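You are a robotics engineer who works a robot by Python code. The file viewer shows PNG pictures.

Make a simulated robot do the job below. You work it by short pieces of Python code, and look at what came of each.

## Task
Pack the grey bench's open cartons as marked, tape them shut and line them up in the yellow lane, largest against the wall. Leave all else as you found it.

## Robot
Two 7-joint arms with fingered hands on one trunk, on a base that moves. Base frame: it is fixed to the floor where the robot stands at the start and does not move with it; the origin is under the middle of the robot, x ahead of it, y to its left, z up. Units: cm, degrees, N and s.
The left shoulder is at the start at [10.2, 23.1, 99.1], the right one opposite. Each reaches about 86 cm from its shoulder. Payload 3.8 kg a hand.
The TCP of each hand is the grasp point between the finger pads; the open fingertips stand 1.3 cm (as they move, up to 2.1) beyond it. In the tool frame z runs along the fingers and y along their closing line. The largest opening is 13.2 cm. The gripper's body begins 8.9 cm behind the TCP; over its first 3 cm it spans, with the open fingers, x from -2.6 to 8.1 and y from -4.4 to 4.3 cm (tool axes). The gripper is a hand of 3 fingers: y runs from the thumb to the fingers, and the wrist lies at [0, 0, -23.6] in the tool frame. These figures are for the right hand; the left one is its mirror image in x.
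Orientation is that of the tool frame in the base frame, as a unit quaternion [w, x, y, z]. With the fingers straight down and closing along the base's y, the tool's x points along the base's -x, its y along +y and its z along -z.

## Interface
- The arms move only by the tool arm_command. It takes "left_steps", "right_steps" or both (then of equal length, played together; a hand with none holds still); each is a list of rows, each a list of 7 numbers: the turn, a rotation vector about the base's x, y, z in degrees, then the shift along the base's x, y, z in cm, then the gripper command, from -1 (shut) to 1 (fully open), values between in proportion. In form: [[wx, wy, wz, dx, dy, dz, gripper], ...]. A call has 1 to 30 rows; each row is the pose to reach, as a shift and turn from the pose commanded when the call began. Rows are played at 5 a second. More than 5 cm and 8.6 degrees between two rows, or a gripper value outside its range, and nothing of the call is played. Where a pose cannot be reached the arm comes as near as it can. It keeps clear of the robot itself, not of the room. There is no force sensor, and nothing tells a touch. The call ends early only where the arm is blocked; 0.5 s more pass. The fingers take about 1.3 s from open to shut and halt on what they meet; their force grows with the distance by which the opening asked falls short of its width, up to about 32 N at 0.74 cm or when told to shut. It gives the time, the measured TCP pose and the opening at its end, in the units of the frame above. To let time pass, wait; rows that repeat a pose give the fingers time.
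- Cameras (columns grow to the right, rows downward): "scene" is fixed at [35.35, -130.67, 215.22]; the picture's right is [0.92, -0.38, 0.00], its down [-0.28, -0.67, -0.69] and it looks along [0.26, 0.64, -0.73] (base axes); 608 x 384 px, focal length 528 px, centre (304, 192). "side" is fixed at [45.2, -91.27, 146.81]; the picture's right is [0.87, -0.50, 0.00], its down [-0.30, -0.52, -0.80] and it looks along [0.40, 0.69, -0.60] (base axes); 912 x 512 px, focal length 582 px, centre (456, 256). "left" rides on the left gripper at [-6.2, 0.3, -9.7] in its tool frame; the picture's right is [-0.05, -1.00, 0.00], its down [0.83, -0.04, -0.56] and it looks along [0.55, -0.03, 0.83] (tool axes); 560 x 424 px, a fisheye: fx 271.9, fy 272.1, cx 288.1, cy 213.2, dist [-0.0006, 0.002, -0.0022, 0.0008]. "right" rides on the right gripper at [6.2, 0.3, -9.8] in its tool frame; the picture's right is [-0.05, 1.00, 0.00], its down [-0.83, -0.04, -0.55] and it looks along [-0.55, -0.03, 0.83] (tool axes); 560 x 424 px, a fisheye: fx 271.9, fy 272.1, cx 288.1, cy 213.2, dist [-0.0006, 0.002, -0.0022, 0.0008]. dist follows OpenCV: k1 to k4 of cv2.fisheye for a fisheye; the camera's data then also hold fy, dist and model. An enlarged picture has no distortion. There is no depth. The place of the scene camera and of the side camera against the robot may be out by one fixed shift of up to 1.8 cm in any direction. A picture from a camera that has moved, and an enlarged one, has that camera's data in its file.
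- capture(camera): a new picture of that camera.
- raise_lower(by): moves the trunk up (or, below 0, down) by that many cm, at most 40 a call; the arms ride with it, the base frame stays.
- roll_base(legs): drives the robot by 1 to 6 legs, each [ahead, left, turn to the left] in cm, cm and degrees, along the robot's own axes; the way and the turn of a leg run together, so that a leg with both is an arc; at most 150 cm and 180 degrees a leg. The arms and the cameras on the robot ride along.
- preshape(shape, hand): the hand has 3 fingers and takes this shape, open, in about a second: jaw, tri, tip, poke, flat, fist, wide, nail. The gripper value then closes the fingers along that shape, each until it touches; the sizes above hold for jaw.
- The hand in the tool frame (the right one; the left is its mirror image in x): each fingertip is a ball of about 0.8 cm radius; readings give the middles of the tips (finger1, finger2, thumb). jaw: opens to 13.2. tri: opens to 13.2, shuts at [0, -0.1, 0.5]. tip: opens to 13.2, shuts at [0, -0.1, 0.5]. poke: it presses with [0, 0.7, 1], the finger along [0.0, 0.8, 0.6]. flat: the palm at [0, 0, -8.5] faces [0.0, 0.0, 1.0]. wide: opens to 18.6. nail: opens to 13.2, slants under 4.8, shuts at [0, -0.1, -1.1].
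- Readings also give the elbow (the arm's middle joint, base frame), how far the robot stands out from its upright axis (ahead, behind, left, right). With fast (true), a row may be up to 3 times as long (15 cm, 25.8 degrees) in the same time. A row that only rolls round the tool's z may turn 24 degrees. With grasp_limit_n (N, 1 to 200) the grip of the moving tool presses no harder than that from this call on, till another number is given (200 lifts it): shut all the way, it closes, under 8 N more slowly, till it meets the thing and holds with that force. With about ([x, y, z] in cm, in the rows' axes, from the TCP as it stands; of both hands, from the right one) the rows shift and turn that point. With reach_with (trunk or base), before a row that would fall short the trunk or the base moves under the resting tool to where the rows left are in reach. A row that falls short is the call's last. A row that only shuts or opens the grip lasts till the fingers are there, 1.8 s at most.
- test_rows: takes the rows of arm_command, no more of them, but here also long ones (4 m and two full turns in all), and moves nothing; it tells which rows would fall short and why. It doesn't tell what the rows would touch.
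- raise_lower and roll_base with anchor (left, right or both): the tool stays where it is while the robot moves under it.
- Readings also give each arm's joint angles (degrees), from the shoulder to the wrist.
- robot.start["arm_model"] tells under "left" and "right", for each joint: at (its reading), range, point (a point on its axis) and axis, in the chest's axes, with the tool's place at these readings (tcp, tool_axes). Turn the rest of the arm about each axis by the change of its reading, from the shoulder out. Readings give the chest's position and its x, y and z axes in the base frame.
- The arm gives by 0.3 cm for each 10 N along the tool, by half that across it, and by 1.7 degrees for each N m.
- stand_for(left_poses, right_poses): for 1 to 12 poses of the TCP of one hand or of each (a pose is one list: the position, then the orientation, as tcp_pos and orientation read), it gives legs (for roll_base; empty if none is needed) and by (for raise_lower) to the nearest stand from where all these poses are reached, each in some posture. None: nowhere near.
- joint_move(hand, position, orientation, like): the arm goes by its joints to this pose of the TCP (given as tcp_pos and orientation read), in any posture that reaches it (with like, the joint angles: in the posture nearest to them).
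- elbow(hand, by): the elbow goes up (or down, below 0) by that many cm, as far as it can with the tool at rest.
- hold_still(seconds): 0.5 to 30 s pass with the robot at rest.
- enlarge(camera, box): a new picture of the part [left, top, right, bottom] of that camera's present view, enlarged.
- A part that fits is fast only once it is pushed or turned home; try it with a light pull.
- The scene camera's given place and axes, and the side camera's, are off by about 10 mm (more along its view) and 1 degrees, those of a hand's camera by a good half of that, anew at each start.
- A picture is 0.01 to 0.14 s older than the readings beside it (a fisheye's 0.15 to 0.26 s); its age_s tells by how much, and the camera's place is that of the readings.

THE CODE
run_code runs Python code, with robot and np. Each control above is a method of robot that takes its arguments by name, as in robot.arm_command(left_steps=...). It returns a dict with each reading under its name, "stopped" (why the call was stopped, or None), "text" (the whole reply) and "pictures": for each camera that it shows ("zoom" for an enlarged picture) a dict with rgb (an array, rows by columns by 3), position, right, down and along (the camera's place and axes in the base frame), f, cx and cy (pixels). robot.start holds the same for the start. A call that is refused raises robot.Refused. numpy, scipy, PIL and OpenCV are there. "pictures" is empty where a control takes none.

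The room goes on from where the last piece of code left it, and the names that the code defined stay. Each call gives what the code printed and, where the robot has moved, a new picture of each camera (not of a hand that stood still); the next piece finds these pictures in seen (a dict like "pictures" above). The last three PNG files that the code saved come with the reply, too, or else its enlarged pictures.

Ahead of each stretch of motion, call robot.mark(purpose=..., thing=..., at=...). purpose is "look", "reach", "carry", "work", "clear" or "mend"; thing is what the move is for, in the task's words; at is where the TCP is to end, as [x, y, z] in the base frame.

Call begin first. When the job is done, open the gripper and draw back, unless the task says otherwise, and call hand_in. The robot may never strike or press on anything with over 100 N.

Request:
begin()

```text
The code runs in /workdir/runs/start0.
clock: 0.0
left_tcp_pos: [35.48, 25.85, 105.15]
left_orientation: [0.001, 0.0, 1.0, 0.0]
left_width: 13.21
left_shape: jaw
left_fingertips: [[-1.22, 7.4, 0.45], [1.2, 7.44, 0.45], [-0.04, -7.55, 0.4]]
left_joint angles: [169.6, 91.8, -85.5, 113.0, -45.8, 115.2, -24.4]
left_elbow: [22.76, 48.89, 114.44]
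right_tcp_pos: [37.1, -3.26, 104.83]
right_orientation: [0.0, 0.001, 1.0, 0.0]
right_width: 13.19
right_shape: jaw
right_fingertips: [[1.16, 7.42, 0.47], [-1.25, 7.42, 0.6], [-0.08, -7.51, 0.39]]
right_joint angles: [148.1, 48.1, -54.6, 99.3, 125.1, -115.2, 7.7]
right_elbow: [38.22, -29.54, 113.98]
trunk travel left (down, up): [-26.8, 21.4]
robot x, y, heading: [-0.19, -0.06, 0.1]
stands out: [45.4, 29.5, 55.4, 36.3]
chest position: [6.08, -0.06, 97.18]
chest axes: [[0.8256, 0.0, -0.5642], [0.0, 1.0, 0.0], [0.5642, 0.0, 0.8256]]
at 0 s; pictures: scene, right, left, side
```

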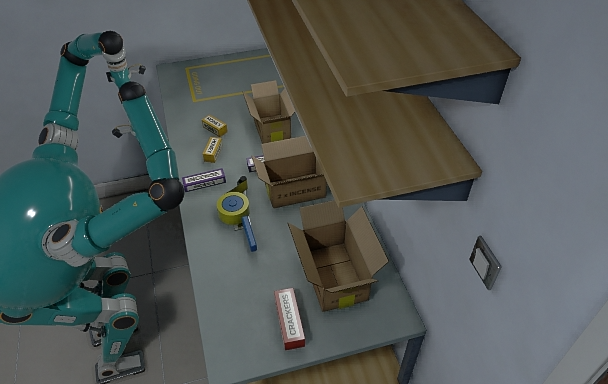

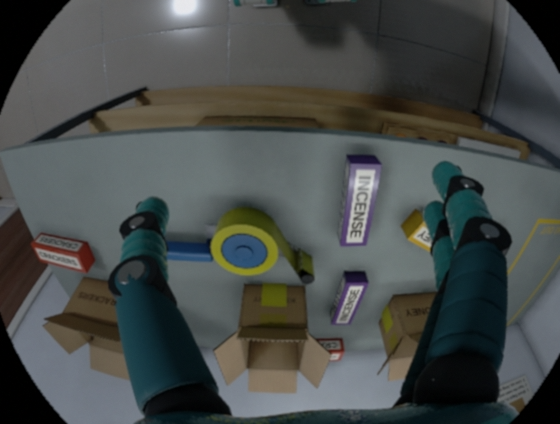

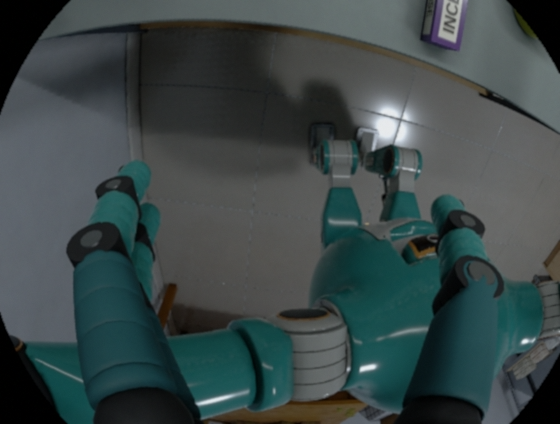

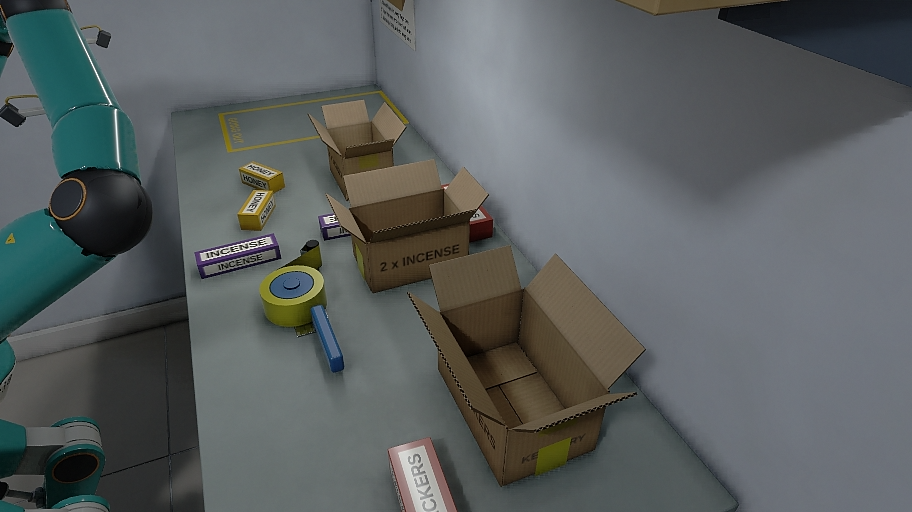

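```python
from PIL import Image
import json
print(robot.start.keys())
print({k:(v if k not in ('pictures','text') else '') for k,v in robot.start.items()})
for k,p in robot.start['pictures'].items():
    print(k,{a:b for a,b in p.items() if a!='rgb'})
def zoom(cam,box,name=None):
    r=robot.enlarge(camera=cam,box=box)
    p=r['pictures']['zoom']
    if name: Image.fromarray(p['rgb']).save(name)
    return p
z1=zoom('side',[280,80,520,300],'a.png')
z2=zoom('side',[380,230,680,512],'b.png')
z3=zoom('side',[180,140,380,390],'c.png')
print(z1['rgb'].shape,{a:b for a,b in z1.items() if a!='rgb'})
```

```text
dict_keys(['stopped', 'text', 'clock', 'left_tcp_pos', 'left_orientation', 'left_width', 'left_shape', 'left_fingertips', 'left_joint angles', 'left_elbow', 'right_tcp_pos', 'right_orientation', 'right_width', 'right_shape', 'right_fingertips', 'right_joint angles', 'right_elbow', 'trunk travel left (down, up)', 'robot x, y, heading', 'stands out', 'chest position', 'chest axes', 'pictures', 'arm_model'])
{'stopped': None, 'text': '', 'clock': 0.0, 'left_tcp_pos': [35.48, 25.85, 105.15], 'left_orientation': [0.001, 0.0, 1.0, 0.0], 'left_width': 13.21, 'left_shape': 'jaw', 'left_fingertips': [[-1.22, 7.4, 0.45], [1.2, 7.44, 0.45], [-0.04, -7.55, 0.4]], 'left_joint angles': [169.6, 91.8, -85.5, 113.0, -45.8, 115.2, -24.4], 'left_elbow': [22.76, 48.89, 114.44], 'right_tcp_pos': [37.1, -3.26, 104.83], 'right_orientation': [0.0, 0.001, 1.0, 0.0], 'right_width': 13.19, 'right_shape': 'jaw', 'right_fingertips': [[1.16, 7.42, 0.47], [-1.25, 7.42, 0.6], [-0.08, -7.51, 0.39]], 'right_joint angles': [148.1, 48.1, -54.6, 99.3, 125.1, -115.2, 7.7], 'right_elbow': [38.22, -29.54, 113.98], 'trunk travel left (down, up)': [-26.8, 21.4], 'robot x, y, heading': [-0.19, -0.06, 0.1], 'stands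 out': [45.4, 29.5, 55.4, 36.3], 'chest position': [6.08, -0.06, 97.18], 'chest axes': [[0.8256, 0.0, -0.5642], [0.0, 1.0, 0.0], [0.5642, 0.0, 0.8256]], 'pictures': '', 'arm_model': {'left': {'at': [169.6, 91.8, -85.49, 113.04, -45.79, 115.16, -24.44], 'range': [[-66.0, 170.0], [-23.0, 147.0], [-147.0, 147.0], [2.0, 144.0], [-164.0, 164.0], [-115.0, 115.0], [-172.0, 172.0]], 'point': [[2.0, 17.39, 0.0], [2.37, 23.1, 3.87], [2.83, 31.26, 9.03], [4.2, 48.72, 23.57], [5.1, 42.55, 31.35], [6.52, 25.88, 42.74], [9.62, 25.88, 38.19]], 'axis': [[0.0, -0.9553, -0.2955], [-0.9836, -0.0534, 0.1725], [-0.0479, -0.844, -0.5342], [0.9942, 0.0112, -0.1069], [-0.0697, 0.8238, -0.5626], [0.7518, 0.4141, 0.5131], [-0.5638, 0.0002, 0.8259]], 'slides': [False, False, False, False, False, False, False], 'tcp': [19.84, 25.88, 23.22], 'tool_axes': [[-0.8259, -0.0004, -0.5638], [-0.0002, 1.0, -0.0004], [0.5638, -0.0002, -0.8259]]}, 'right': {'at': [148.09, 48.14, -54.61, 99.3, 125.05, -115.17, 7.72], 'range': [[-66.0, 170.0], [-23.0, 147.0], [-147.0, 147.0], [2.0, 144.0], [-164.0, 164.0], [-115.0, 115.0], [-172.0, 172.0]], 'point': [[2.0, -17.39, 0.0], [3.08, -23.18, 3.6], [7.46, -25.85, 11.8], [16.9, -29.53, 32.19], [14.85, -21.38, 37.56], [7.98, -3.23, 43.29], [11.08, -3.23, 38.75]], 'axis': [[0.0, -0.9553, 0.2955], [0.8489, -0.1562, -0.505], [0.4533, -0.2762, 0.8475], [-0.8494, -0.4219, 0.3169], [-0.3398, 0.8968, 0.2833], [0.8184, 0.1335, 0.559], [0.564, 0.0004, -0.8258]], 'slides': [False, False, False, False, False, False, False], 'tcp': [21.31, -3.22, 23.78], 'tool_axes': [[-0.8258, 0.0009, -0.564], [0.0006, 1.0, 0.0008], [0.564, 0.0004, -0.8258]]}}}
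scene {'position': array([  35.35, -130.67,  215.22]), 'right': array([ 0.9244, -0.3814,  0.    ]), 'down': array([-0.2767, -0.6707, -0.6882]), 'along': array([ 0.2625,  0.6362, -0.7255]), 'f': 527.5, 'cx': 304.0, 'cy': 192.0, 'age_s': 0.073}
right {'position': array([ 30.92,  -2.9 , 114.57]), 'right': array([0.0536, 0.9986, 0.0011]), 'down': array([ 0.8312, -0.0452,  0.554 ]), 'along': array([ 0.5533, -0.0287, -0.8325]), 'f': 271.9, 'cx': 288.1, 'cy': 213.2, 'fy': 272.1, 'dist': array([-0.0006,  0.002 , -0.0022,  0.0008]), 'model': 'fisheye', 'age_s': 0.186}
left {'position': array([ 41.75,  26.23, 115.06]), 'right': array([ 0.0539, -0.9985, -0.0021]), 'down': array([-0.8302, -0.0459,  0.5556]), 'along': array([-0.5548, -0.0282, -0.8315]), 'f': 271.9, 'cx': 288.1, 'cy': 213.2, 'fy': 272.1, 'dist': array([-0.0006,  0.002 , -0.0022,  0.0008]), 'model': 'fisheye', 'age_s': 0.191}
side {'position': array([ 45.2 , -91.27, 146.81]), 'right': array([ 0.8688, -0.4952,  0.    ]), 'down': array([-0.298 , -0.5228, -0.7987]), 'along': array([ 0.3955,  0.6938, -0.6018]), 'f': 581.7, 'cx': 456.0, 'cy': 256.0, 'age_s': 0.112}
(512, 912, 3) {'position': array([ 45.2 , -91.27, 146.81]), 'right': array([ 0.8688, -0.4952,  0.    ]), 'down': array([-0.298 , -0.5228, -0.7987]), 'along': array([ 0.3955,  0.6938, -0.6018]), 'f': 1353.7, 'cx': 586.3, 'cy': 409.6, 'age_s': 0.112}
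at 0 s; pictures: a.png, b.png, c.png
```

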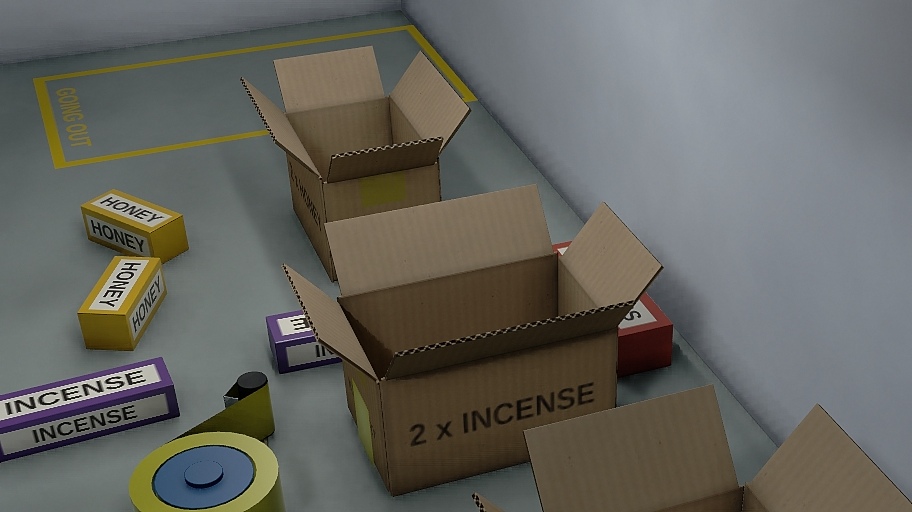

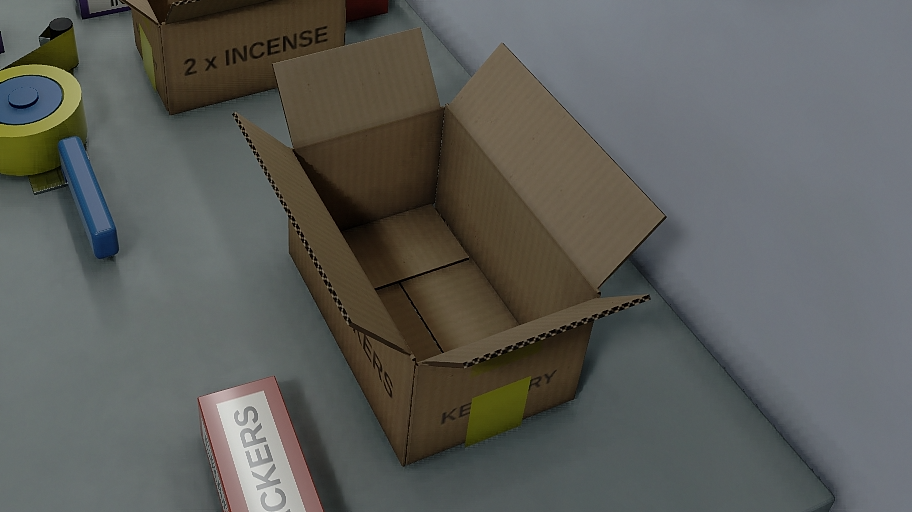

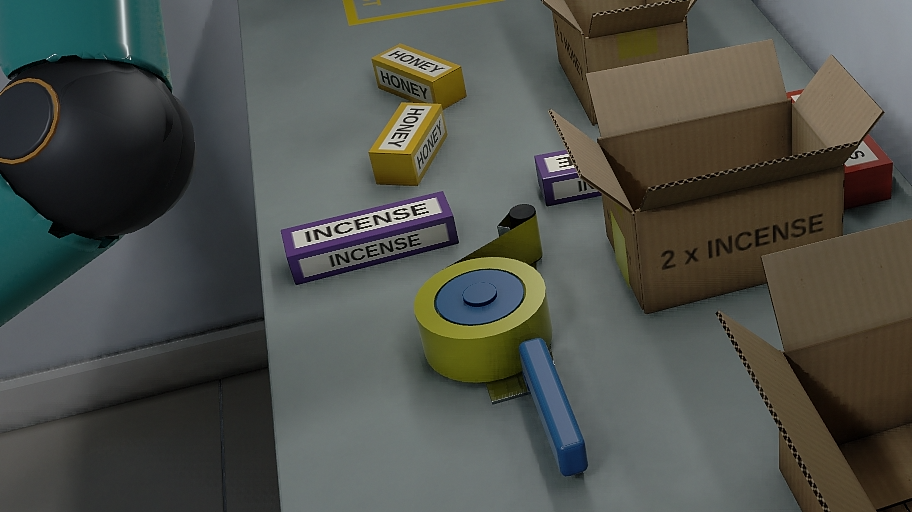

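```python
z1=zoom('side',[360,0,460,60],'a.png')
z2=zoom('right',[20,130,330,400],'b.png')
z3=zoom('right',[300,130,560,424],'c.png')
```

```text
at 0 s; pictures: a.png, b.png, c.png
```

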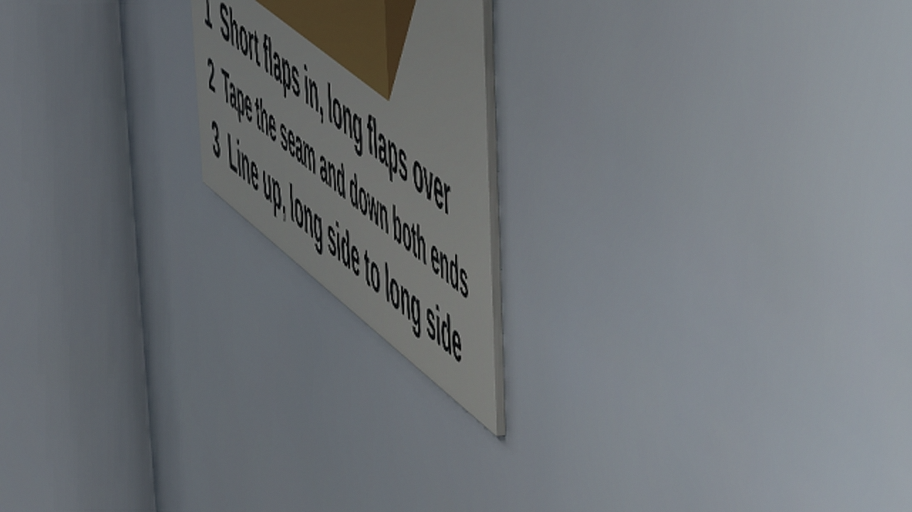

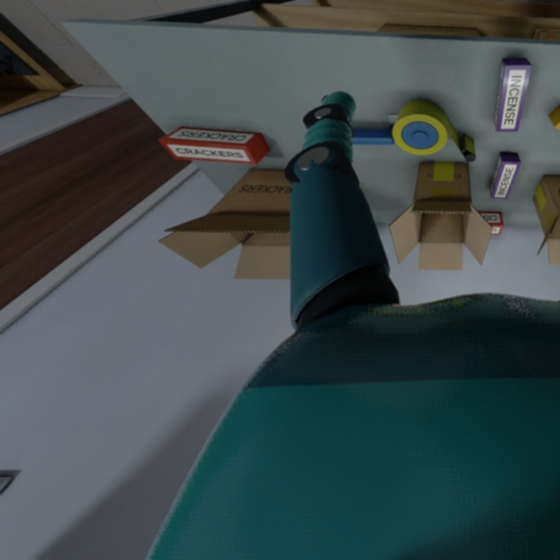

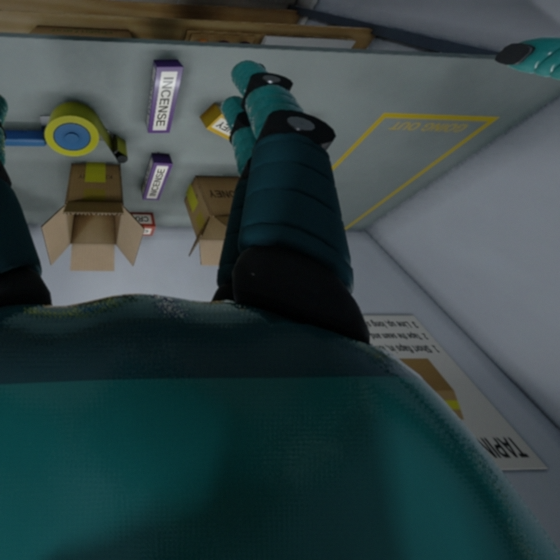

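```python
z1=zoom('scene',[160,40,360,240],'a.png')
z2=zoom('scene',[180,170,430,384],'b.png')
z3=zoom('side',[245,230,365,380],'c.png')
```

```text
at 0 s; pictures: a.png, b.png, c.png
```

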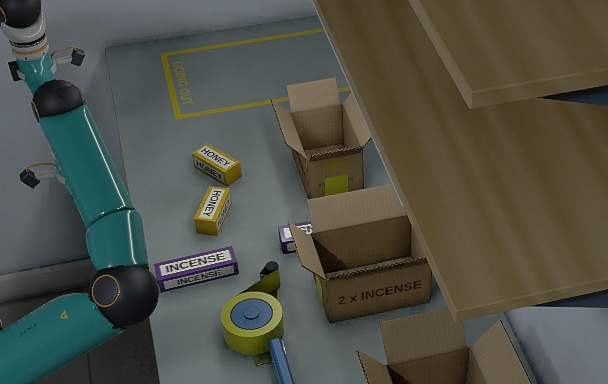

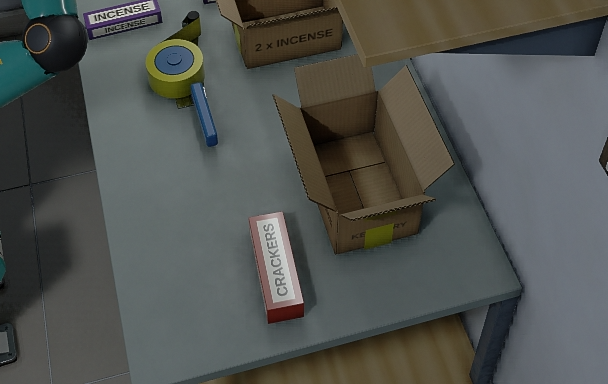

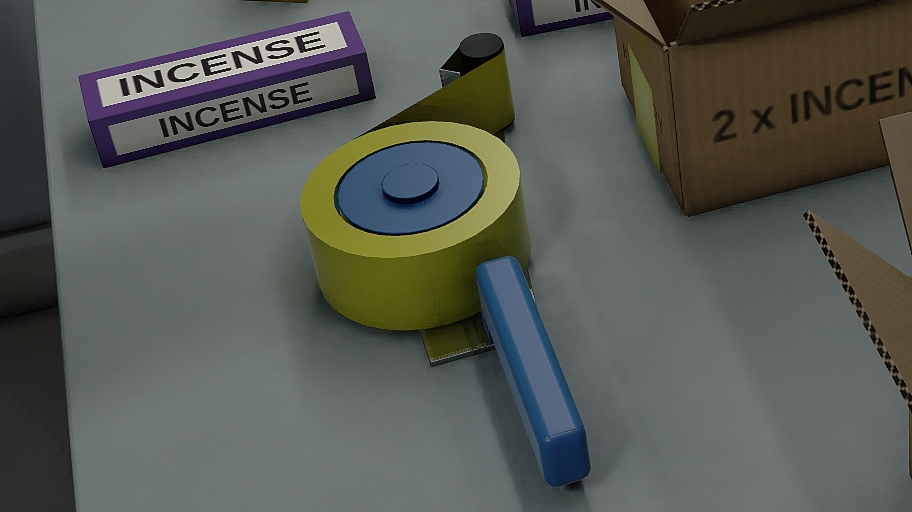

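```python
import cv2
def zsave(cam,box,name,rot=False,gain=1.0):
    p=zoom(cam,box)
    im=np.clip((p['rgb']/255.)**(1/gain)*255,0,255).astype(np.uint8)
    if rot: im=im[::-1,::-1]
    Image.fromarray(im).save(name)
    return p
z1=zsave('right',[480,360,550,424],'a.png',True,1.6)
z2=zsave('right',[160,195,325,300],'b.png',False,1.4)
z3=zsave('scene',[205,165,275,260],'c.png',False,1.4)
```

```text
at 0 s; pictures: a.png, b.png, c.png
```

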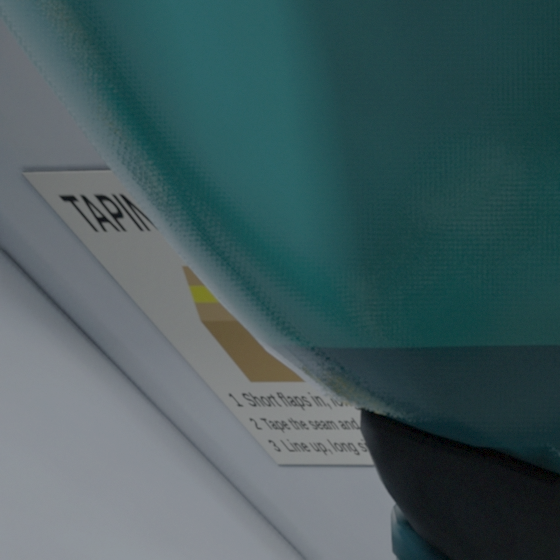

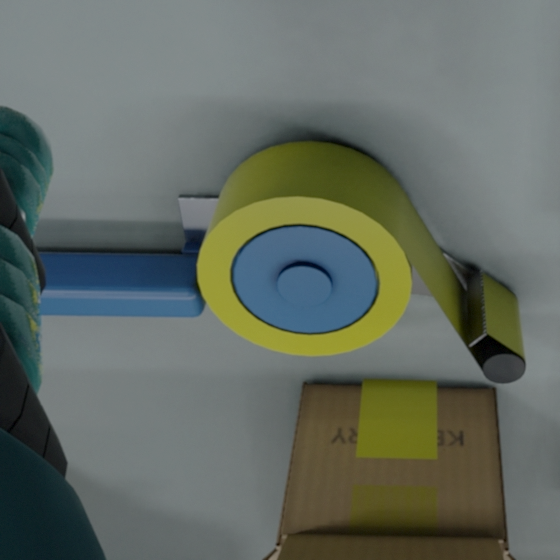

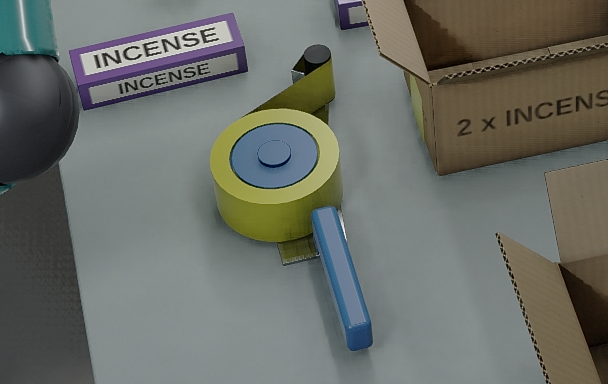

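```python
z1=zsave('right',[270,235,330,295],'a.png',False,1.5)
z2=zsave('side',[280,230,340,290],'b.png',False,1.6)
z3=zsave('side',[285,295,355,380],'c.png',False,1.6)
```

```text
at 0 s; pictures: a.png, b.png, c.png
```

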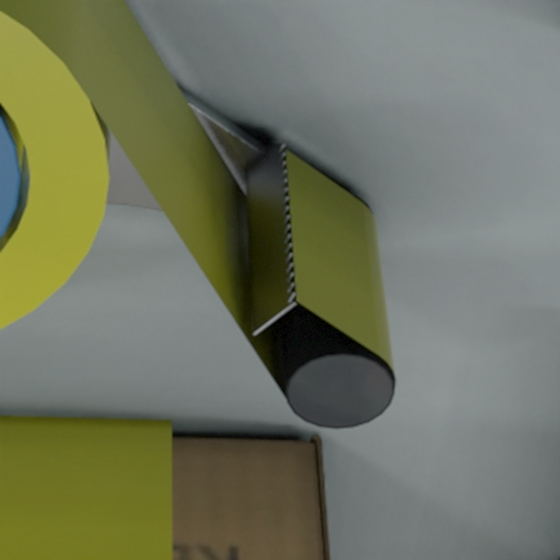

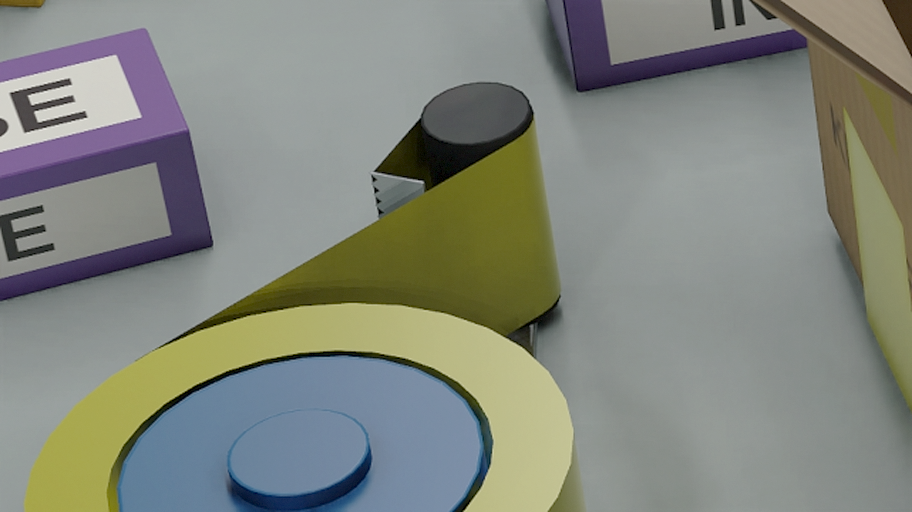

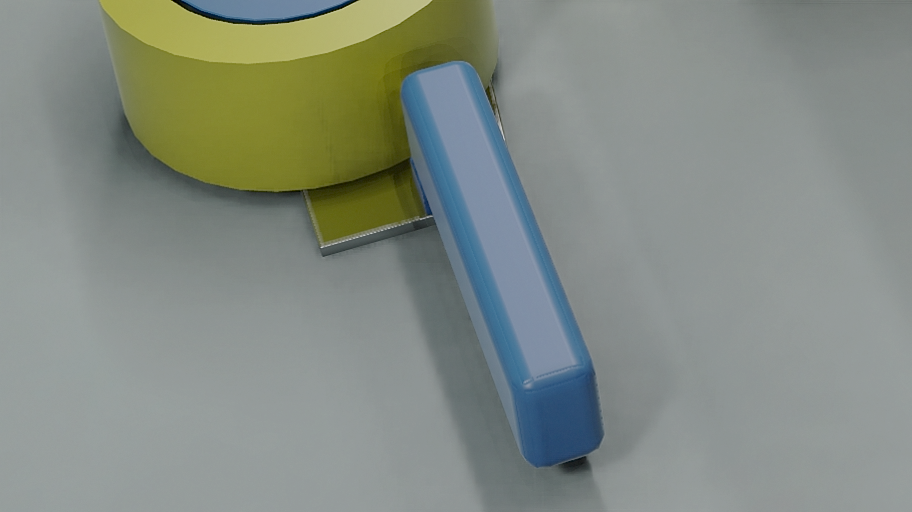

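```python
from scipy.spatial.transform import Rotation as Rot
from scipy.optimize import least_squares
np.set_printoptions(precision=2,suppress=True,linewidth=160)
S0=robot.start['pictures']
def camR(p): return np.array([p['right'],p['down'],p['along']],float)
def ray(p,uv):
    x=(uv[0]-p['cx'])/p['f']; y=(uv[1]-p['cy'])/p.get('fy',p['f'])
    if p.get('model')=='fisheye':
        td=np.hypot(x,y); k=p['dist']; t=td
        for _ in range(8):
            t=td/(1+k[0]*t**2+k[1]*t**4+k[2]*t**6+k[3]*t**8)
        d=np.array([np.sin(t)*x/max(td,1e-9),np.sin(t)*y/max(td,1e-9),np.cos(t)])
    else:
        d=np.array([x,y,1.]); d/=np.linalg.norm(d)
    return np.array(p['position'],float),camR(p).T@d
def proj(p,P):
    P=np.atleast_2d(np.array(P,float)); c=(P-p['position'])@camR(p).T
    if p.get('model')=='fisheye':
        r=np.hypot(c[:,0],c[:,1]); t=np.arctan2(r,c[:,2]); k=p['dist']
        td=t*(1+k[0]*t**2+k[1]*t**4+k[2]*t**6+k[3]*t**8)
        x=td*c[:,0]/np.maximum(r,1e-9); y=td*c[:,1]/np.maximum(r,1e-9)
    else:
        x=c[:,0]/c[:,2]; y=c[:,1]/c[:,2]
    return np.c_[p['cx']+p['f']*x,p['cy']+p.get('fy',p['f'])*y]
def onz(p,uv,z):
    o,d=ray(p,uv); return o+d*(z-o[2])/d[2]
def tri(obs):
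    A=np.zeros((3,3));b=np.zeros(3)
    rs=[ray(p,uv) for p,uv in obs]
    for o,d in rs:
        M=np.eye(3)-np.outer(d,d);A+=M;b+=M@o
    X=np.linalg.solve(A,b)
    return X,np.array([np.linalg.norm(np.cross(X-o,d)) for o,d in rs])
sd,sc,rt,lf=S0['side'],S0['scene'],S0['right'],S0['left']
print('lane near-right',tri([(sd,(228,152)),(sc,(192,102)),(rt,(539,219))]))
print('inc1 top',tri([(sd,(195,252)),(rt,(380,164))]))
print('roll hub',tri([(sd,(291,284)),(sc,(232,203)),(rt,(244,252))]))
print('roller top',tri([(sd,(311.5,243.5)),(sc,(243,178.5)),(rt,(307,278.5))]))
print('bench corner',tri([(sc,(207,384)),(rt,(0,150))]))
print('bench corner far',tri([(sc,(426,333)),(sd,(738,504))]))
print('bench corner far l',tri([(sc,(155,64)),(sd,(171,112))]))
```

```text
lane near-right (array([61.4 , 57.94, 76.82]), array([0.32, 0.49, 0.57]))
inc1 top (array([45.8 ,  9.01, 81.59]), array([0.29, 0.29]))
roll hub (array([ 58.49, -11.06,  83.56]), array([0.18, 0.29, 0.15]))
roller top (array([65.4 , -1.31, 83.4 ]), array([0.08, 0.42, 0.35]))
bench corner (array([ 34.55, -65.95,  78.61]), array([0.35, 0.35]))
bench corner far (array([ 97.22, -73.93,  75.57]), array([0.13, 0.13]))
bench corner far l (array([52.6 , 94.68, 76.36]), array([0.22, 0.21]))
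at 0 s; pictures: none, as the robot has not moved
```

```python
def mosaic(cam,box,scale):
    # high-res pinhole picture of a fixed camera
    base=S0[cam]; H,W=base['rgb'].shape[:2]
    l,t,r,b=box
    out=np.zeros((int((b-t)*scale),int((r-l)*scale),3),np.uint8)
    P={k:v for k,v in base.items() if k!='rgb'}
    P['f']=base['f']*scale; P['cx']=(base['cx']-l)*scale; P['cy']=(base['cy']-t)*scale
    tw,th=W/scale,H/scale
    xs=np.arange(l,r,tw*0.95); ys=np.arange(t,b,th*0.95)
    for y in ys:
        for x in xs:
            x0=min(x,W-tw); y0=min(y,H-th)
            z=zoom(cam,[int(x0),int(y0),int(x0+tw),int(y0+th)])
            s=P['f']/z['f']
            M=np.array([[s,0,P['cx']-s*z['cx']+0.5*(s-1)],[0,s,P['cy']-s*z['cy']+0.5*(s-1)]])
            w=cv2.warpAffine(z['rgb'],M,out.shape[1::-1],flags=cv2.INTER_LINEAR)
            m=cv2.warpAffine(np.full(z['rgb'].shape[:2],255,np.uint8),M,out.shape[1::-1],flags=cv2.INTER_LINEAR)>254
            out[m]=w[m]
    P['rgb']=out; P['cam']=cam
    return P
import time
t=time.time()
SD=mosaic('side',[150,60,780,512],4)
SC=mosaic('scene',[130,30,450,384],4)
print(time.time()-t)
Image.fromarray(SD['rgb']).save('SD0.png');Image.fromarray(SC['rgb']).save('SC0.png')
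z=zoom('right',[160,195,325,300]); print({a:b for a,b in z.items() if a!='rgb'})
```

```text
18.0521457195282
{'position': array([ 30.92,  -2.9 , 114.57]), 'right': array([0.05, 1.  , 0.  ]), 'down': array([ 0.83, -0.05,  0.55]), 'along': array([ 0.55, -0.03, -0.83]), 'f': 835.0, 'cx': 441.9, 'cy': 160.3, 'age_s': 0.186}
at 0 s; pictures: SC0.png
```

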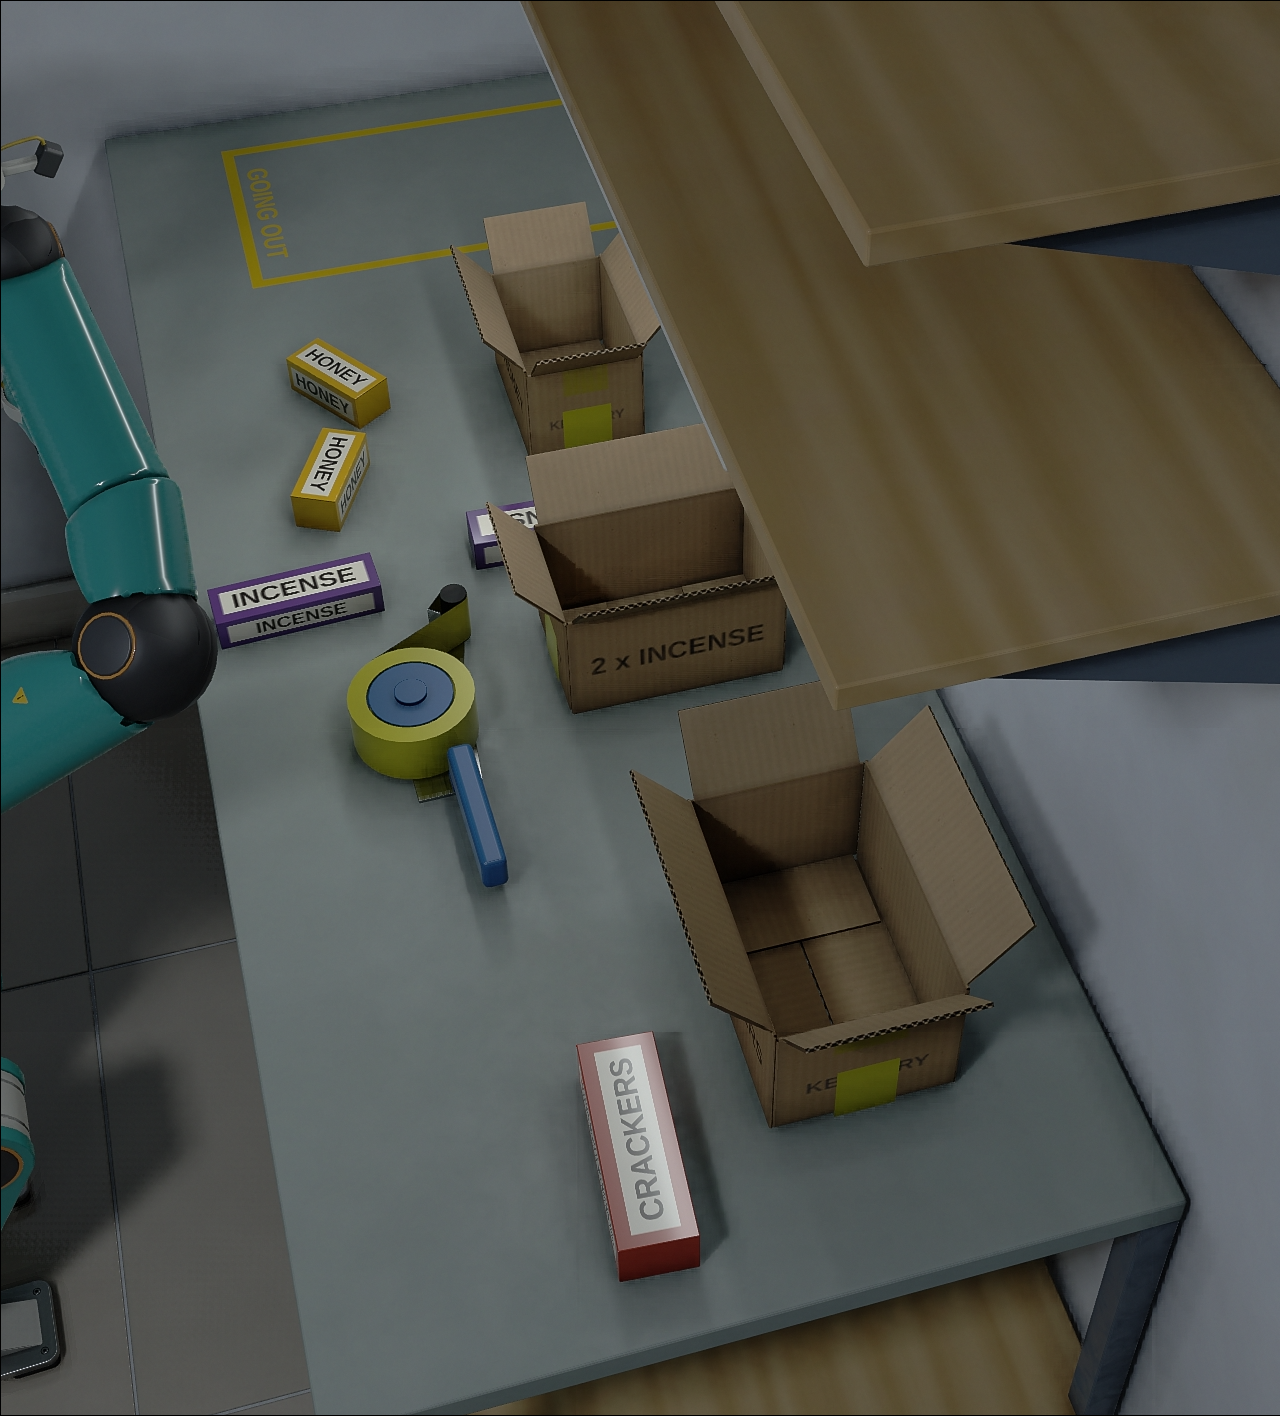

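```python
def crop(P,box,gain=1.0):
    l,t,r,b=box
    Q={k:v for k,v in P.items() if k!='rgb'}
    Q['cx']=P['cx']-l;Q['cy']=P['cy']-t;Q['rgb']=P['rgb'][t:b,l:r]
    return Q
def save(P,name,gain=1.3):
    im=P['rgb'] if isinstance(P,dict) else P
    Image.fromarray(np.clip((im/255.)**(1/gain)*255,0,255).astype(np.uint8)).save(name)
SDa=crop(SD,[40,60,1440,1060]); SDb=crop(SD,[800,700,2400,1808])
save(SDa,'a.png');save(SDb,'b.png')
RTa=zoom('right',[200,140,440,400]); save(RTa,'c.png')
```

```text
at 0 s; pictures: a.png, b.png, c.png
```

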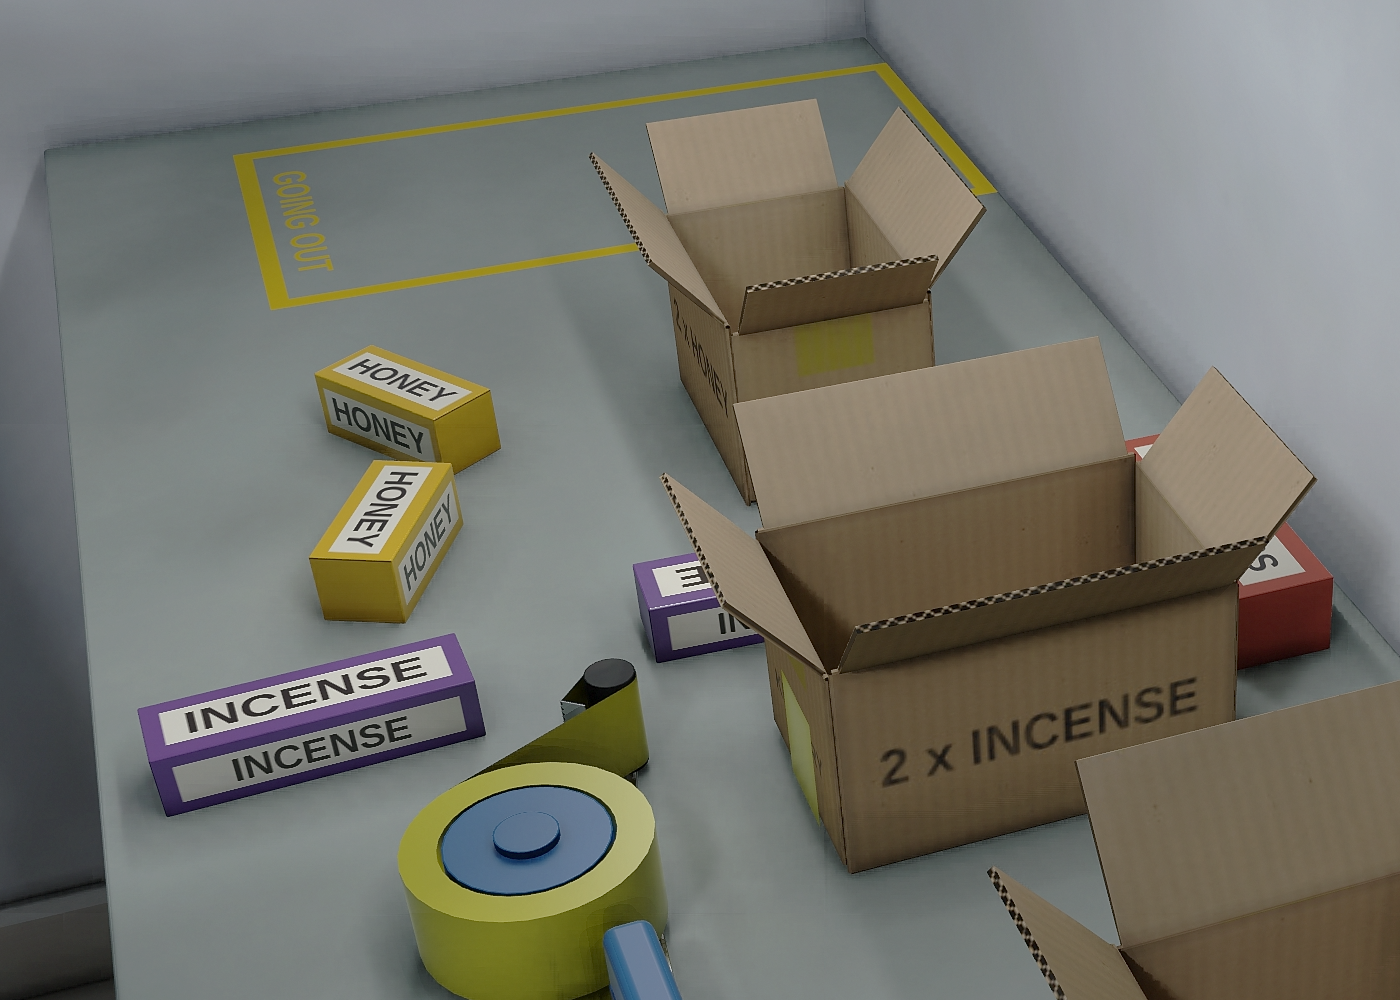

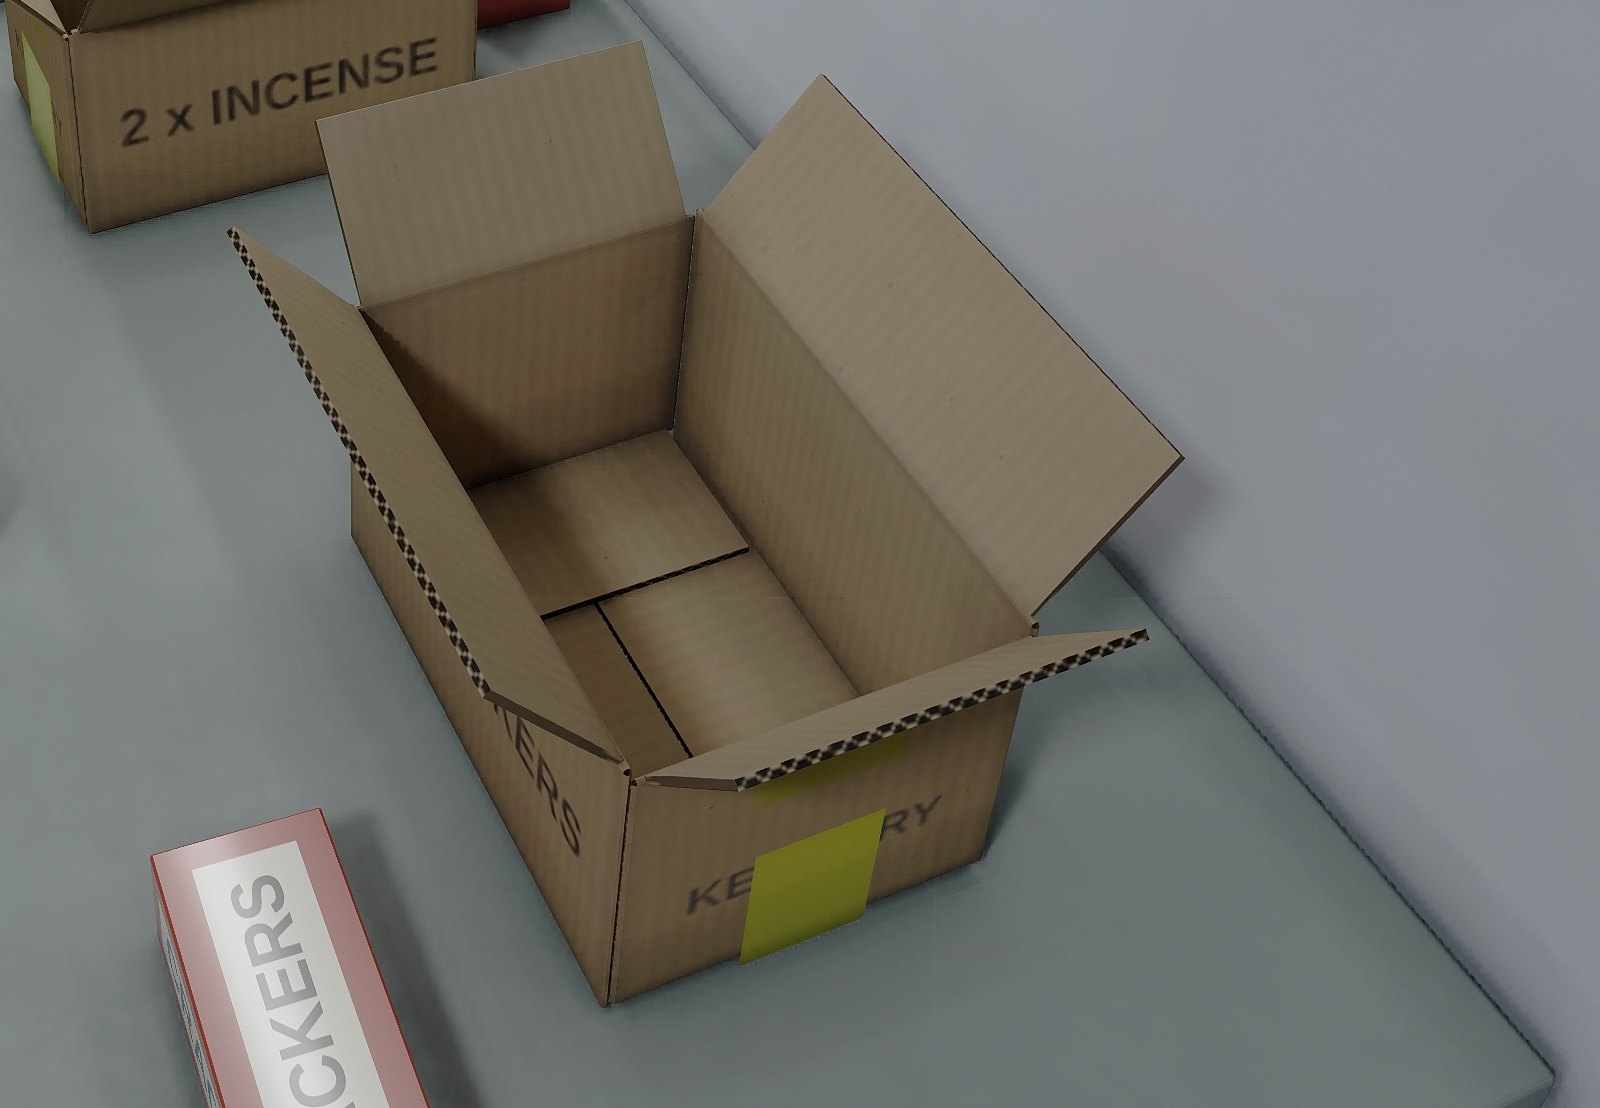

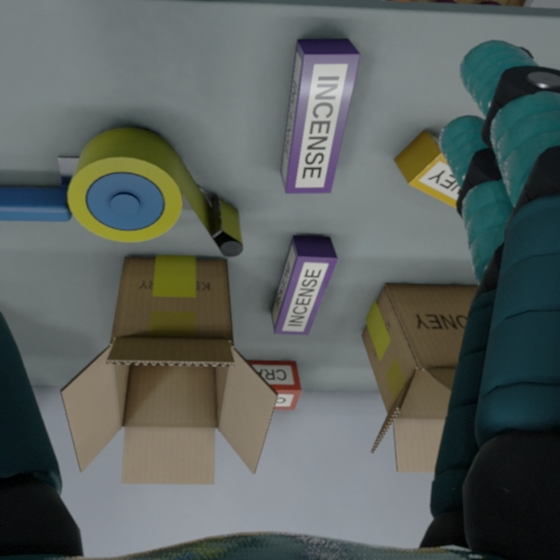

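```python
RTb=zoom('right',[300,145,420,265]); save(RTb,'a.png')
RTc=zoom('right',[205,270,345,410]); save(RTc,'b.png')
RTd=zoom('right',[25,225,135,385]); save(RTd,'c.png',1.6)
```

```text
at 0 s; pictures: a.png, b.png, c.png
```

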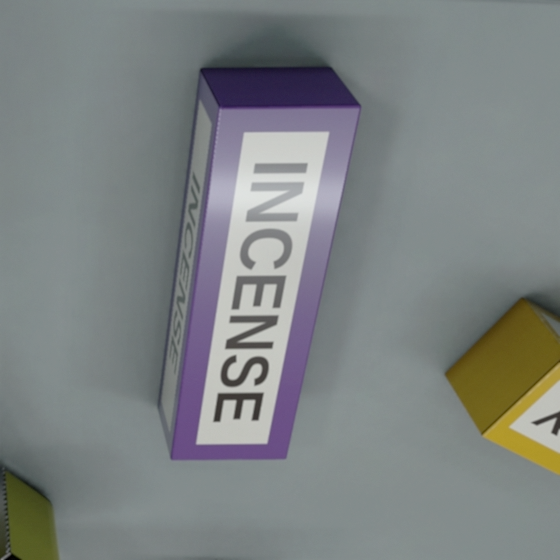

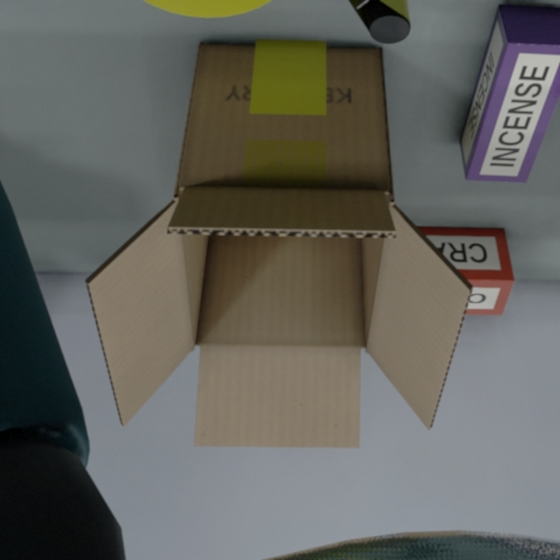

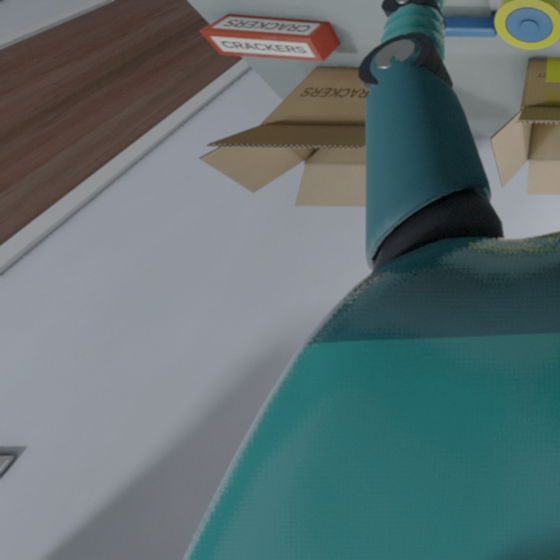

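```python
RTe=zoom('right',[25,228,100,300]); save(RTe,'a.png',1.6)
RTf=zoom('right',[495,205,560,330]); save(RTf,'b.png',1.6)
LFa=zoom('left',[405,0,485,60]); save(LFa,'c.png',1.6)
```

```text
at 0 s; pictures: a.png, b.png, c.png
```

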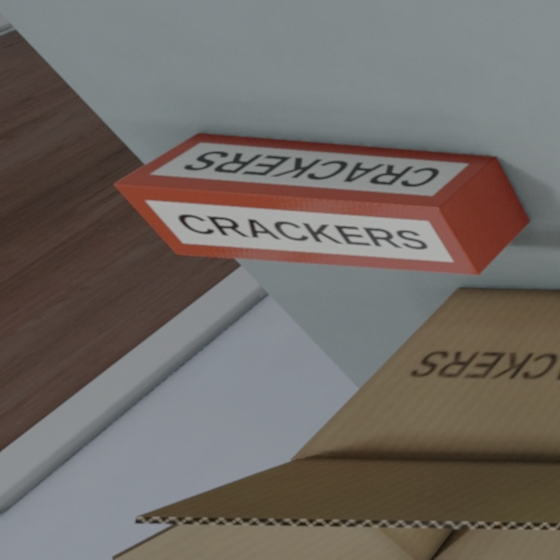

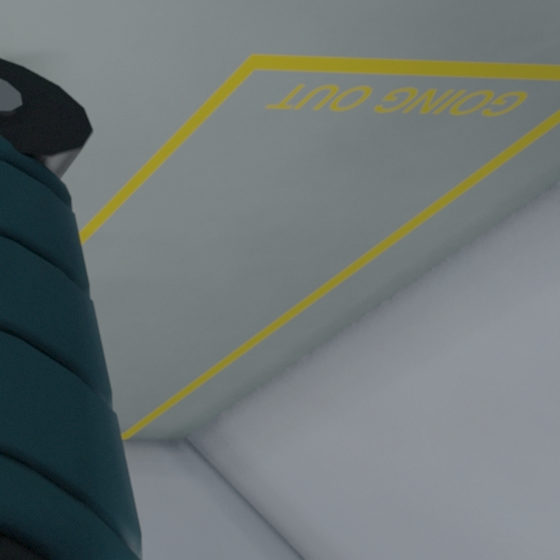

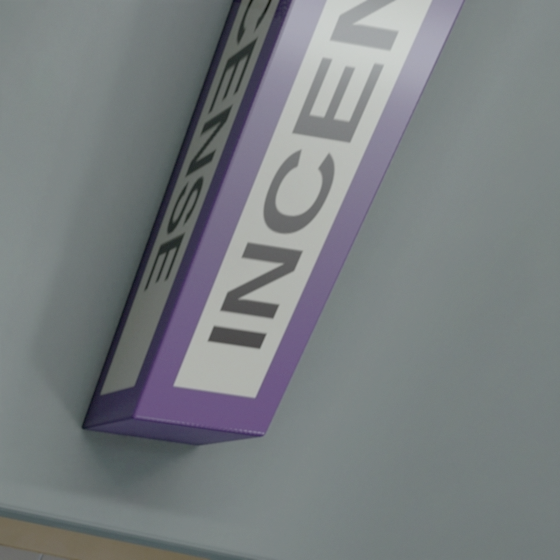

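```python
def quatR(q): return Rot.from_quat([q[1],q[2],q[3],q[0]]).as_matrix()
def tips(st,h):
    return np.array(st[h+'_tcp_pos'])+np.array(st[h+'_fingertips'])@quatR(st[h+'_orientation']).T
for h in ('left','right'):
    print(h,tips(robot.start,h)); print(proj(sc,tips(robot.start,h)),proj(sd,tips(robot.start,h)),proj(S0[h],tips(robot.start,h)))
ZA=zoom('scene',[90,50,190,200]); save(ZA,'a.png')
ZB=zoom('right',[410,145,490,225]); save(ZB,'b.png')
ZC=zoom('right',[115,175,195,255]); save(ZC,'c.png')
print(proj(ZB,tips(robot.start,'right')),proj(ZC,tips(robot.start,'right')))
```

```text
left [[ 36.7   33.25 104.7 ]
 [ 34.28  33.29 104.7 ]
 [ 35.52  18.3  104.75]]
[[129.13  94.23]
 [122.1   95.76]
 [133.18 119.84]] [[ 85.38 100.69]
 [ 70.7  103.16]
 [ 82.12 131.88]] [[132.98 172.89]
 [142.87 215.54]
 [439.11 209.37]]
right [[ 35.95   4.16 104.36]
 [ 38.36   4.16 104.23]
 [ 37.16 -10.77 104.44]]
[[142.72 146.64]
 [150.46 145.03]
 [156.11 176.29]] [[ 90.94 168.63]
 [108.83 165.65]
 [107.41 212.47]] [[445.65 174.58]
 [433.75 215.96]
 [136.81 211.88]]
[[  215.27   244.74]
 [  135.39   453.8 ]
 [-1335.33   433.66]] [[2018.59   36.59]
 [1923.82  284.64]
 [ 178.84  260.74]]
at 0 s; pictures: a.png, b.png, c.png
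```

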